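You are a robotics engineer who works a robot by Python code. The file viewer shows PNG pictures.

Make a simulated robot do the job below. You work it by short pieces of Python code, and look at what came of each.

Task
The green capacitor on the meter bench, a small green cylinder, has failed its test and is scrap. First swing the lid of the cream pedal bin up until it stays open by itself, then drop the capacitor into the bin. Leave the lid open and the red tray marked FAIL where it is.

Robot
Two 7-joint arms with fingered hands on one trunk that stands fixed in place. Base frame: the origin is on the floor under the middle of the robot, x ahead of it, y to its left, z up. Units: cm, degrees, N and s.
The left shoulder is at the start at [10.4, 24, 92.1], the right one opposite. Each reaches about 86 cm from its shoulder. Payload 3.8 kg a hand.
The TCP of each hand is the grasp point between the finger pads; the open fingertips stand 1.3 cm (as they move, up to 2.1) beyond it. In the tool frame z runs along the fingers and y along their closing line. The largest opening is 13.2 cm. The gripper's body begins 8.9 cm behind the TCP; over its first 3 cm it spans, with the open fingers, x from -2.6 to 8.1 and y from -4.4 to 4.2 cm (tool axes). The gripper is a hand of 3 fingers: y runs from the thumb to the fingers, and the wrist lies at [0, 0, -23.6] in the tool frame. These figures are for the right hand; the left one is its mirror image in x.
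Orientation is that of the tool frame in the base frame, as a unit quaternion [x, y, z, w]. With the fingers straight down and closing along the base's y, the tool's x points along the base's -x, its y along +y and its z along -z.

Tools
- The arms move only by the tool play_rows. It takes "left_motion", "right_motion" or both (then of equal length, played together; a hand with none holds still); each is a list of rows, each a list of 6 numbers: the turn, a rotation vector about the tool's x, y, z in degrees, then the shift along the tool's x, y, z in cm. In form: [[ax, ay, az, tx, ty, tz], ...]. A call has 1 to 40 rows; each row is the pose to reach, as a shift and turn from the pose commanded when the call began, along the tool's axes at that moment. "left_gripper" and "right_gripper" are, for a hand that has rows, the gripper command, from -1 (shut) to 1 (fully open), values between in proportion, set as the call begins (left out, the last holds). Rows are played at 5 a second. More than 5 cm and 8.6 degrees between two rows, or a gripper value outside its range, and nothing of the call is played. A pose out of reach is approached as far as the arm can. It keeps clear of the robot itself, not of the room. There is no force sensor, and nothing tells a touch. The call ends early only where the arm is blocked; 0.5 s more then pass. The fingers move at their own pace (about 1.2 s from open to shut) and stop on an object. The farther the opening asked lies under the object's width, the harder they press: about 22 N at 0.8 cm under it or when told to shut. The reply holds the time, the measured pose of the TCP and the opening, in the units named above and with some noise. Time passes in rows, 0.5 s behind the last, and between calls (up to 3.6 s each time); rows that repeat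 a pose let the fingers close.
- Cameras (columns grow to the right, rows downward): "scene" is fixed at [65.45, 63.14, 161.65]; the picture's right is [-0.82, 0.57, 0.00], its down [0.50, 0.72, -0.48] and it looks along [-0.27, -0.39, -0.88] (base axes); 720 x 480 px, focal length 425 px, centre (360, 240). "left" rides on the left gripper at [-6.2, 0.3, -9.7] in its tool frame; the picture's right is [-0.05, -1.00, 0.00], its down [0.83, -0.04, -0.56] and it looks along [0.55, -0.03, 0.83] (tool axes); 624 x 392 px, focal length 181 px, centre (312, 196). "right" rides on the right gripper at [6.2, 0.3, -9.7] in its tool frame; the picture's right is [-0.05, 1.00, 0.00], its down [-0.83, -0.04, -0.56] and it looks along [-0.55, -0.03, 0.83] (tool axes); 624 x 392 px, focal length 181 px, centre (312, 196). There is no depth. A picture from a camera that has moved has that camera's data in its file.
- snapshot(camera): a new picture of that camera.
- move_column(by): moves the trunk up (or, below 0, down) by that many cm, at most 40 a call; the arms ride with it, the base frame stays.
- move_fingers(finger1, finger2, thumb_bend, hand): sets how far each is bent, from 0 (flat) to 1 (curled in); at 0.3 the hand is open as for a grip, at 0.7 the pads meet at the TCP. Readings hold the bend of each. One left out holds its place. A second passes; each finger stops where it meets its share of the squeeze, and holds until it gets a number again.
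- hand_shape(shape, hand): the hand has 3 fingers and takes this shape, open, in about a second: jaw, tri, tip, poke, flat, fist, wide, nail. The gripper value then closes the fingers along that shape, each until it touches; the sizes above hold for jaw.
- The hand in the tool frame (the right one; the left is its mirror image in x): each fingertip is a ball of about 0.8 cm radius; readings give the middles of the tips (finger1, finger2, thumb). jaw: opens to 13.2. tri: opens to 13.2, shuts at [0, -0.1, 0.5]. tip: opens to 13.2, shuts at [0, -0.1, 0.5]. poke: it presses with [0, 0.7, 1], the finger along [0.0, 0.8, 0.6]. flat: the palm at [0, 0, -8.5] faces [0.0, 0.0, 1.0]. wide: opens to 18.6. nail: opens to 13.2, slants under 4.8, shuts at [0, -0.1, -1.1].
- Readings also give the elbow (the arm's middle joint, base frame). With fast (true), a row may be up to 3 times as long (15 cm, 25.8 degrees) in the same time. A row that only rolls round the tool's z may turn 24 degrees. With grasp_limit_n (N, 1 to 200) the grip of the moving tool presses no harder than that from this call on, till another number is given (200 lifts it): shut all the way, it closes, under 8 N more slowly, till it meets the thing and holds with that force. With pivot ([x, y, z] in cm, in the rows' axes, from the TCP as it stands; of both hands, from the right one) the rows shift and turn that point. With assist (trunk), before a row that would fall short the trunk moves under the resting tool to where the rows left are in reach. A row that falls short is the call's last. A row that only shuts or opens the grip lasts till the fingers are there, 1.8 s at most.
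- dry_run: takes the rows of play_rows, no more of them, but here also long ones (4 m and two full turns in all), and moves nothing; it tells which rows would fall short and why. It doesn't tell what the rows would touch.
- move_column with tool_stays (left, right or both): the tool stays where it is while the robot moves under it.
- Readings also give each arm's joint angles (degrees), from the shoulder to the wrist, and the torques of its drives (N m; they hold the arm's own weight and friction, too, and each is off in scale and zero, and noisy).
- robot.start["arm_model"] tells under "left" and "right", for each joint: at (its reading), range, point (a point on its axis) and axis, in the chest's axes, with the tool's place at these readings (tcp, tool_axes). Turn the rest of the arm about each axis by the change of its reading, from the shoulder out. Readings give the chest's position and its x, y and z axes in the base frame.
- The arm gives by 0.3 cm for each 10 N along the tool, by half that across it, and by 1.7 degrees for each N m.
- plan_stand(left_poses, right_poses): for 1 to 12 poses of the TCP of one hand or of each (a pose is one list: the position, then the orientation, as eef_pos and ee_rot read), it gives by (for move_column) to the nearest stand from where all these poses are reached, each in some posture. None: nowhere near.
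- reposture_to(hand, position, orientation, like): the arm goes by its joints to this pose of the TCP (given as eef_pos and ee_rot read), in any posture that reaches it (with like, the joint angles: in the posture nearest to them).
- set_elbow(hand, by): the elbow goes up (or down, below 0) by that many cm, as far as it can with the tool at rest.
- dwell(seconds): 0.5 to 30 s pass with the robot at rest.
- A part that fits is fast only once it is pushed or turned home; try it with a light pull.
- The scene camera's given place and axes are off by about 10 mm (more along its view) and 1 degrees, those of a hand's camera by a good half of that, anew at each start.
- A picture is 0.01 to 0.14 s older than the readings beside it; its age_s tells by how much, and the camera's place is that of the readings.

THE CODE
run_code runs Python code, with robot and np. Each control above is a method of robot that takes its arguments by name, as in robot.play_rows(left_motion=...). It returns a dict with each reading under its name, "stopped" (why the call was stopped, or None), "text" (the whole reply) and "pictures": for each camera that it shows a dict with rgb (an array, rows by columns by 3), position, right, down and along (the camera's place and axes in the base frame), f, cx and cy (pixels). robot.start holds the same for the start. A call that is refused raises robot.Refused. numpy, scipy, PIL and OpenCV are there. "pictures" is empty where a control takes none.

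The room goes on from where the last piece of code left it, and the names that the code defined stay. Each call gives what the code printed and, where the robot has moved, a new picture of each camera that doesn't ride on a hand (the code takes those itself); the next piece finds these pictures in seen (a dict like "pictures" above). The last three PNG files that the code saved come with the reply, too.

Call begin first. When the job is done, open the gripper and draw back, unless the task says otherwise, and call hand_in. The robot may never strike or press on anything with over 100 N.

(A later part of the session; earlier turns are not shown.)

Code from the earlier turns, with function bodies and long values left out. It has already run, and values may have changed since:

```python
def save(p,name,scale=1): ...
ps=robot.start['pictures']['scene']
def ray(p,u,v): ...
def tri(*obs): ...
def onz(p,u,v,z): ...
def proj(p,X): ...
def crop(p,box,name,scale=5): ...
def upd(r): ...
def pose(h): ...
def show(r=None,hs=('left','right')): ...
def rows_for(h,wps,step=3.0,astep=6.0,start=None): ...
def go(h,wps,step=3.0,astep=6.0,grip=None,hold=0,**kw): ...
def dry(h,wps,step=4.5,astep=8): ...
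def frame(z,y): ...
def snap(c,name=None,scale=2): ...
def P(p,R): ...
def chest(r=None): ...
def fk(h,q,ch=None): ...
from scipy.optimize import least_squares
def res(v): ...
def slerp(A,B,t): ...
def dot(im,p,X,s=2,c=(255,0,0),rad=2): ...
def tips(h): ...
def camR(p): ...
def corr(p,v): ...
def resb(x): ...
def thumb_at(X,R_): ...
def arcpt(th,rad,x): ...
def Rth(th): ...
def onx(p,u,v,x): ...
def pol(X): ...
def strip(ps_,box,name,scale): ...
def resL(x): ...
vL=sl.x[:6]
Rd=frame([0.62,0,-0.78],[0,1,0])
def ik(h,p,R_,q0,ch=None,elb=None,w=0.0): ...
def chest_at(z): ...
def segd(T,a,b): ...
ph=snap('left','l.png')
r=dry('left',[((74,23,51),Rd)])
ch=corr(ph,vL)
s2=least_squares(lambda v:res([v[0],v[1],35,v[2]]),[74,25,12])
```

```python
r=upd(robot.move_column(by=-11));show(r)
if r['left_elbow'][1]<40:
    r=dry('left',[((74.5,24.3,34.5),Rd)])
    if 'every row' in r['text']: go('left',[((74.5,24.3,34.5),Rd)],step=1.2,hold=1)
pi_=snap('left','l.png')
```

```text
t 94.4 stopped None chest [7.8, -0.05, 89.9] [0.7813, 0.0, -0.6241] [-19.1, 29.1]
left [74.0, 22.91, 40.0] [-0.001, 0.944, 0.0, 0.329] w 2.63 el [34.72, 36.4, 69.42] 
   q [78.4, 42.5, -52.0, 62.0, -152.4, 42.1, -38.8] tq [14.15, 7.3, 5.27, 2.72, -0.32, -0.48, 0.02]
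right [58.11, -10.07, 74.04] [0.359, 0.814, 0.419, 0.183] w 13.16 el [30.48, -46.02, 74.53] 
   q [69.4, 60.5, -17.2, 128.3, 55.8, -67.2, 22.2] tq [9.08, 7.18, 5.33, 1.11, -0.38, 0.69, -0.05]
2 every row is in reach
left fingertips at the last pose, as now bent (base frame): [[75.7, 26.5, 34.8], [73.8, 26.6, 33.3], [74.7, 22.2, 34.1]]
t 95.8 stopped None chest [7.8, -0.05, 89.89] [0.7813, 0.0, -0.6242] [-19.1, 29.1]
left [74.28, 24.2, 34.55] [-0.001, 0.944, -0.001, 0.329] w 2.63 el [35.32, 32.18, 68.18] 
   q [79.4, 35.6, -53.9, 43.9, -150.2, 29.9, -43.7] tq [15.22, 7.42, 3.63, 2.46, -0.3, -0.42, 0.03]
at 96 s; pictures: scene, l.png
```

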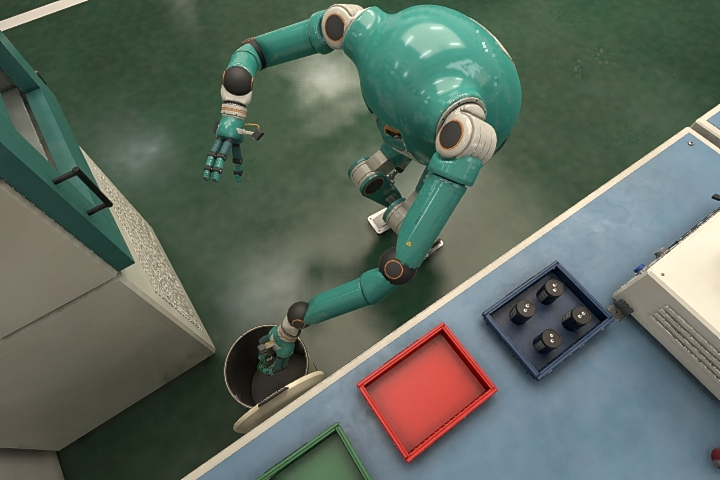

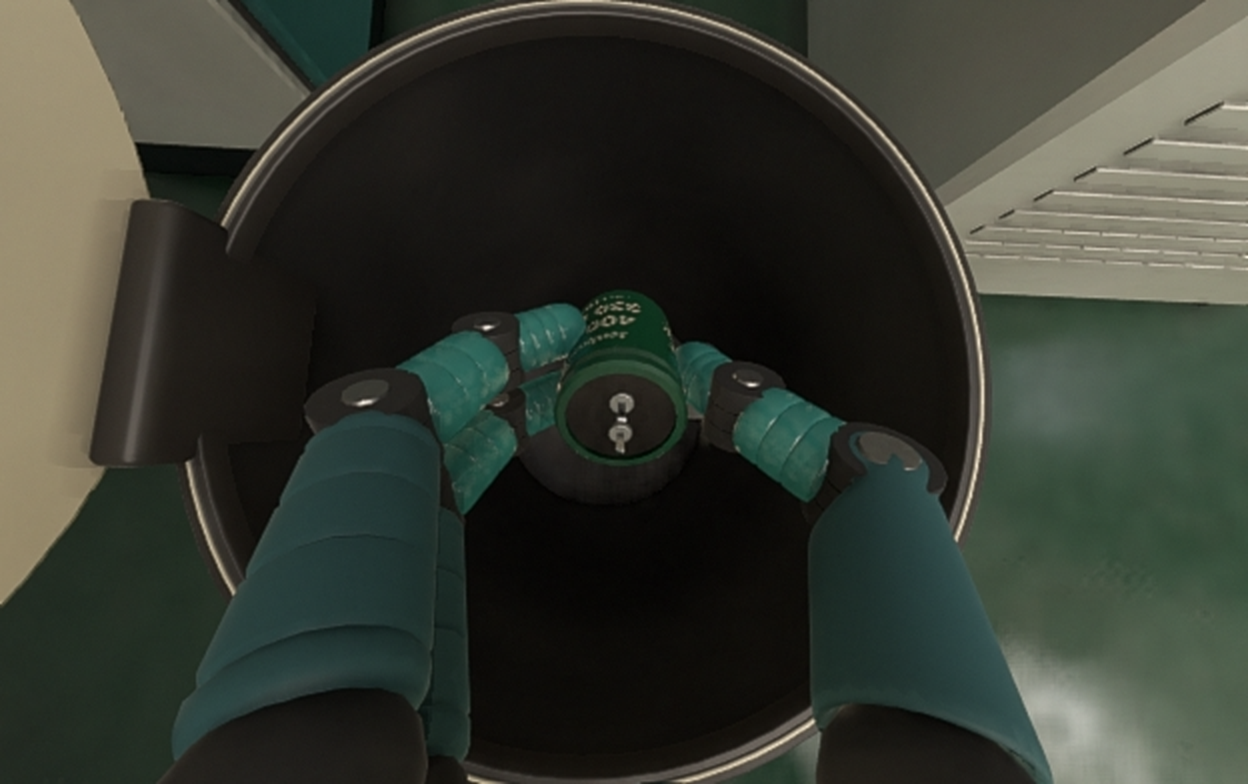

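```python
r=upd(robot.play_rows(left_motion=[[0]*6]*8,left_gripper=0.2));show(r,('left',))
pj=snap('left','l.png');crop(pj,(245,150,365,270),'c1.png',7)
```

```text
t 98.5 stopped None chest [7.8, -0.05, 89.89] [0.7813, 0.0, -0.6241] [-19.1, 29.1]
left [74.28, 24.19, 34.56] [-0.001, 0.944, 0.0, 0.329] w 7.9 el [35.3, 32.53, 68.23] 
   q [79.4, 35.6, -53.9, 43.9, -150.3, 29.9, -43.6] tq [14.68, 6.93, 3.68, 2.19, -0.2, -0.41, -0.01]
at 99 s; pictures: scene, l.png, c1.png
```

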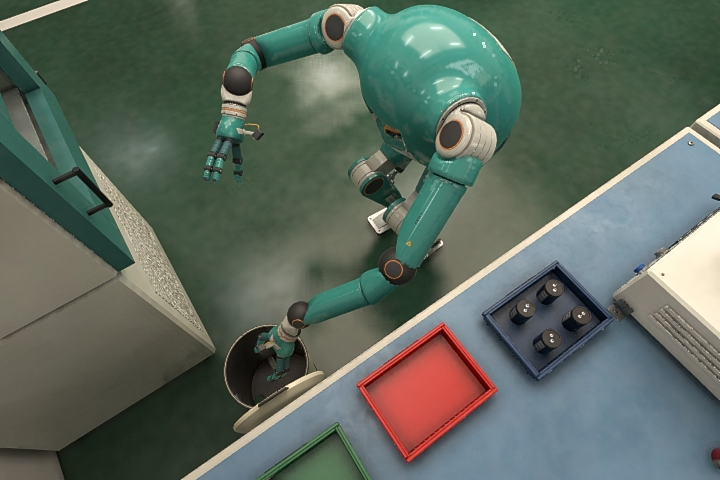

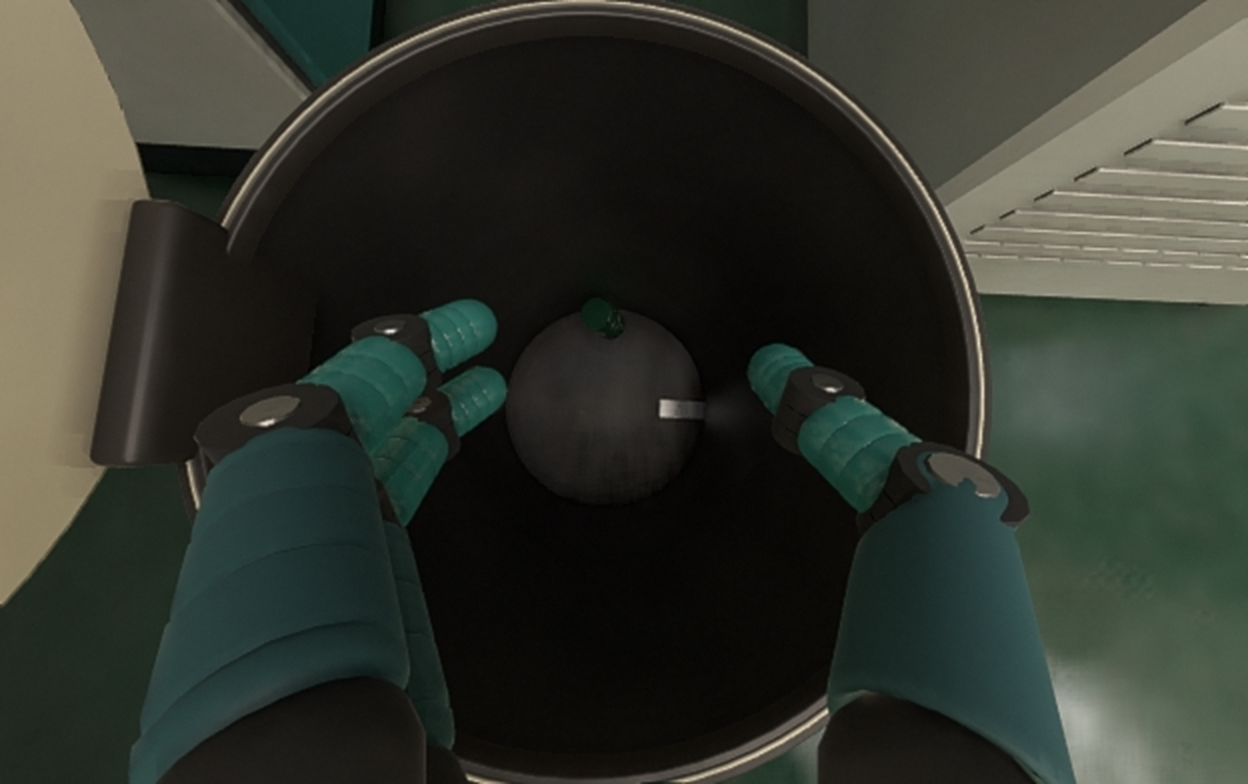

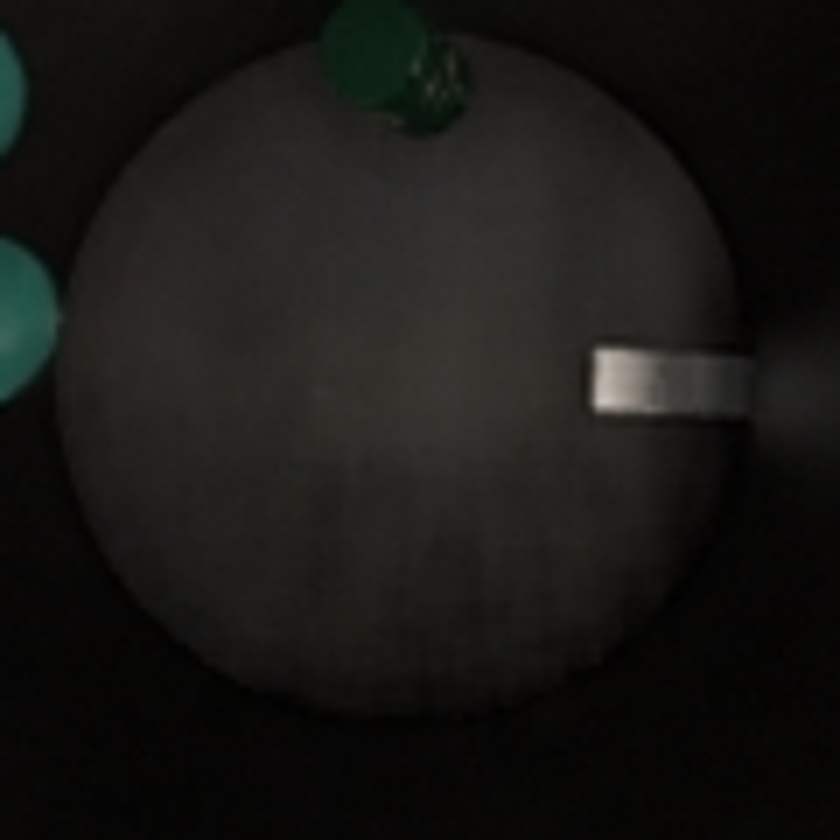

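```python
r=upd(robot.move_column(by=21));show(r)
go('left',[((71,21,70),Rd),((66,20,84),Rd)],step=2.5,grip=1)
r=upd(robot.dwell(seconds=3))
pk=snap('left','l.png');psf=snap('scene')
strip([ps,psf],(200,250,640,480),'c2.png',2)
u=proj(corr(pk,vL),(75,25,20));crop(pk,(int(u[0])-90,int(u[1])-70,int(u[0])+60,int(u[1])+50),'c1.png',6)
```

```text
t 101.8 stopped None chest [3.31, 0.14, 110.17] [0.9155, 0.0, -0.4022] [-40.1, 8.1]
left [77.35, 24.39, 61.36] [0.001, 0.93, -0.002, 0.368] w 7.9 el [35.42, 26.37, 93.36] 
   q [79.2, 24.0, -62.2, 19.4, -126.3, 20.4, -62.8] tq [17.58, 6.65, 2.12, 0.92, -0.06, -0.45, -0.06]
right [57.98, -9.94, 94.86] [0.358, 0.813, 0.42, 0.184] w 13.16 el [27.61, -44.71, 96.44] 
   q [61.8, 55.6, -23.6, 118.9, 57.7, -63.3, 17.7] tq [11.5, 7.66, 5.95, 1.51, -0.13, 0.53, 0.03]
t 104.6 stopped None chest [3.35, 0.1, 110.17] [0.9161, 0.0, -0.4009] [-40.1, 8.1]
left [65.96, 19.9, 84.12] [-0.001, 0.943, 0.0, 0.332] w 13.11 el [33.33, 43.71, 107.03] 
   q [89.6, 62.3, -69.9, 100.2, -133.1, 64.7, -21.0] tq [14.79, 7.08, 7.43, 0.54, -0.34, -0.2, -0.06]
at 108 s; pictures: scene, l.png, c2.png, c1.png
```

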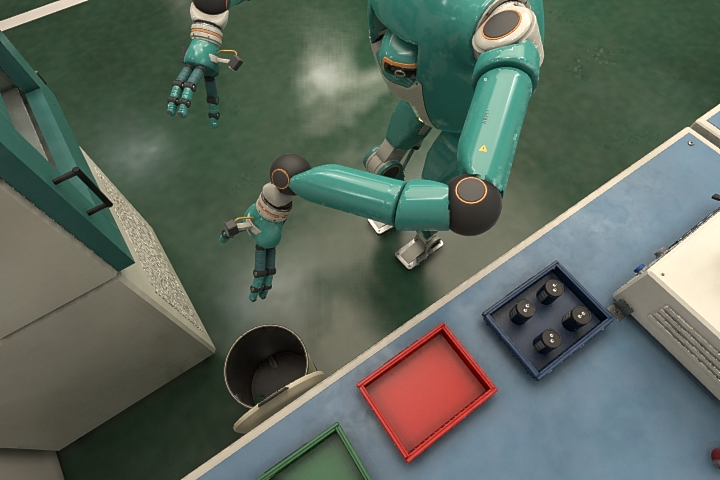

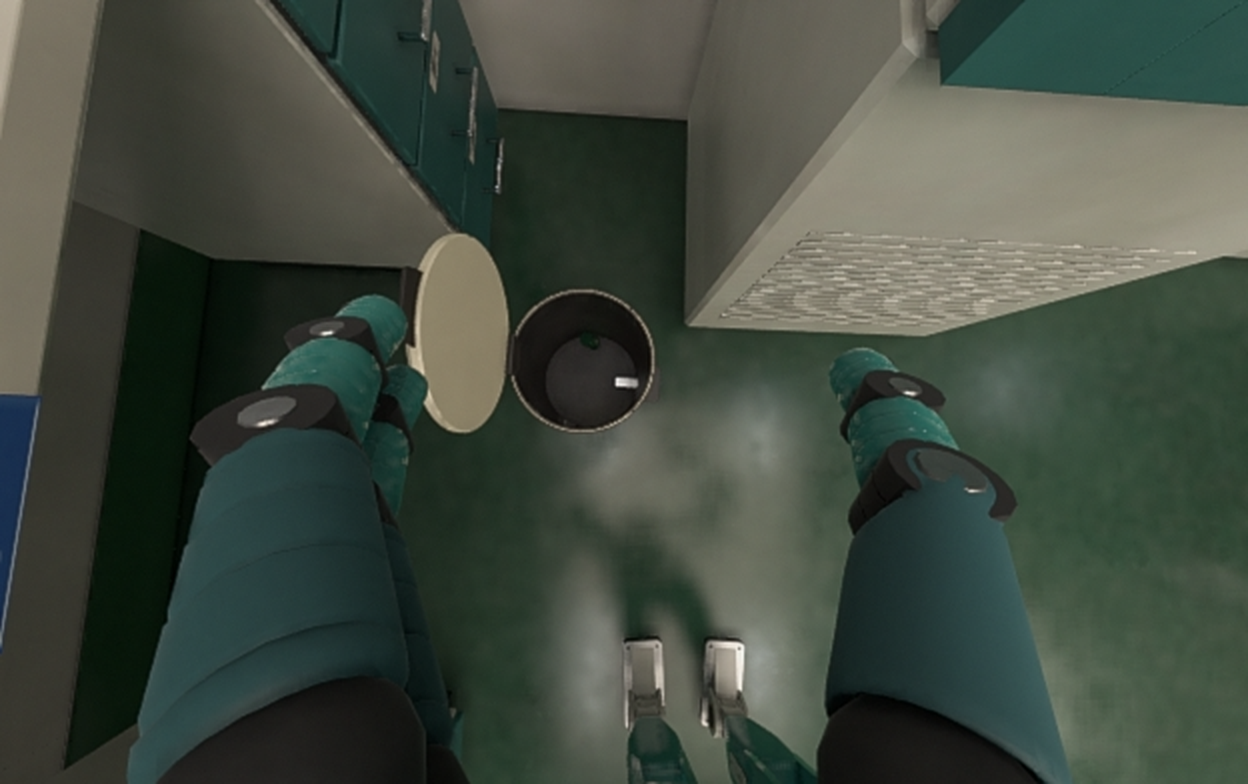

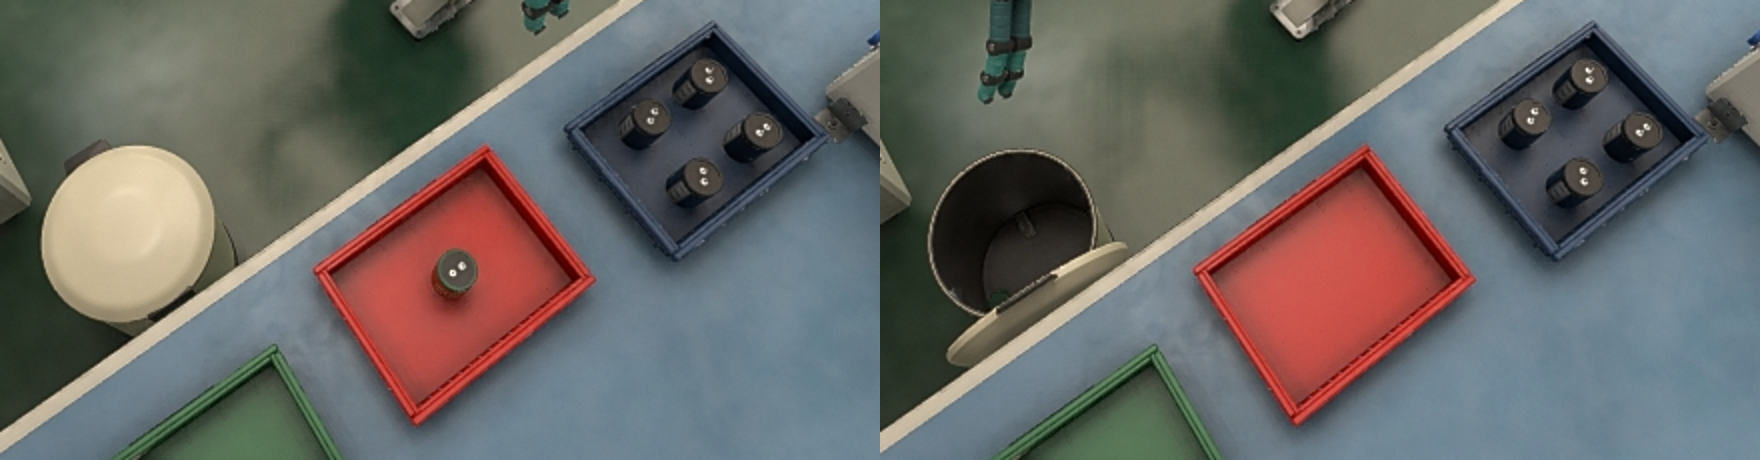

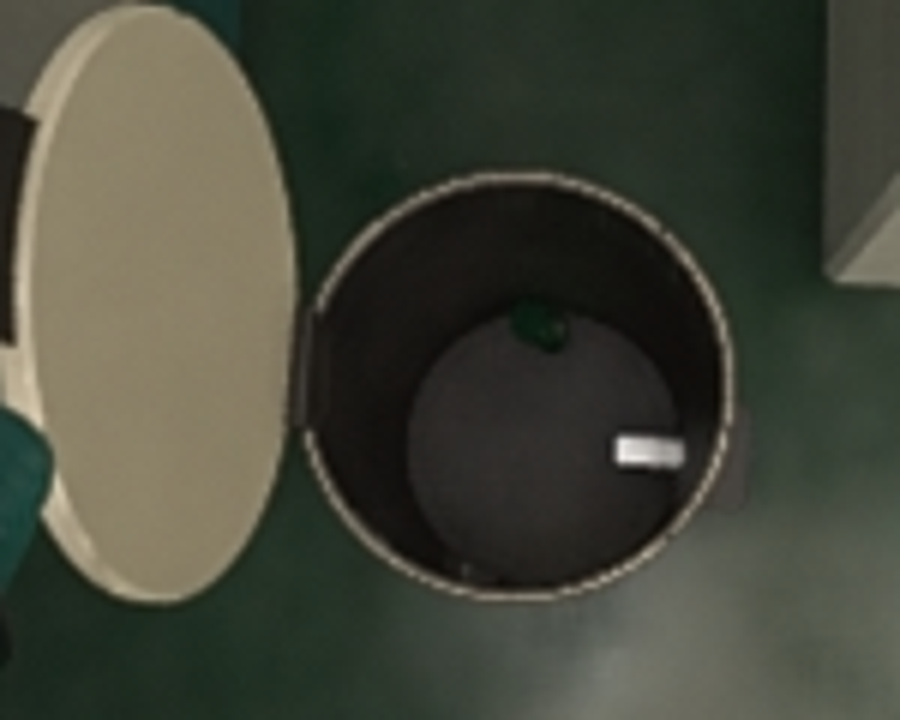

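Request:
hand_in()

```text
Handed in.
```

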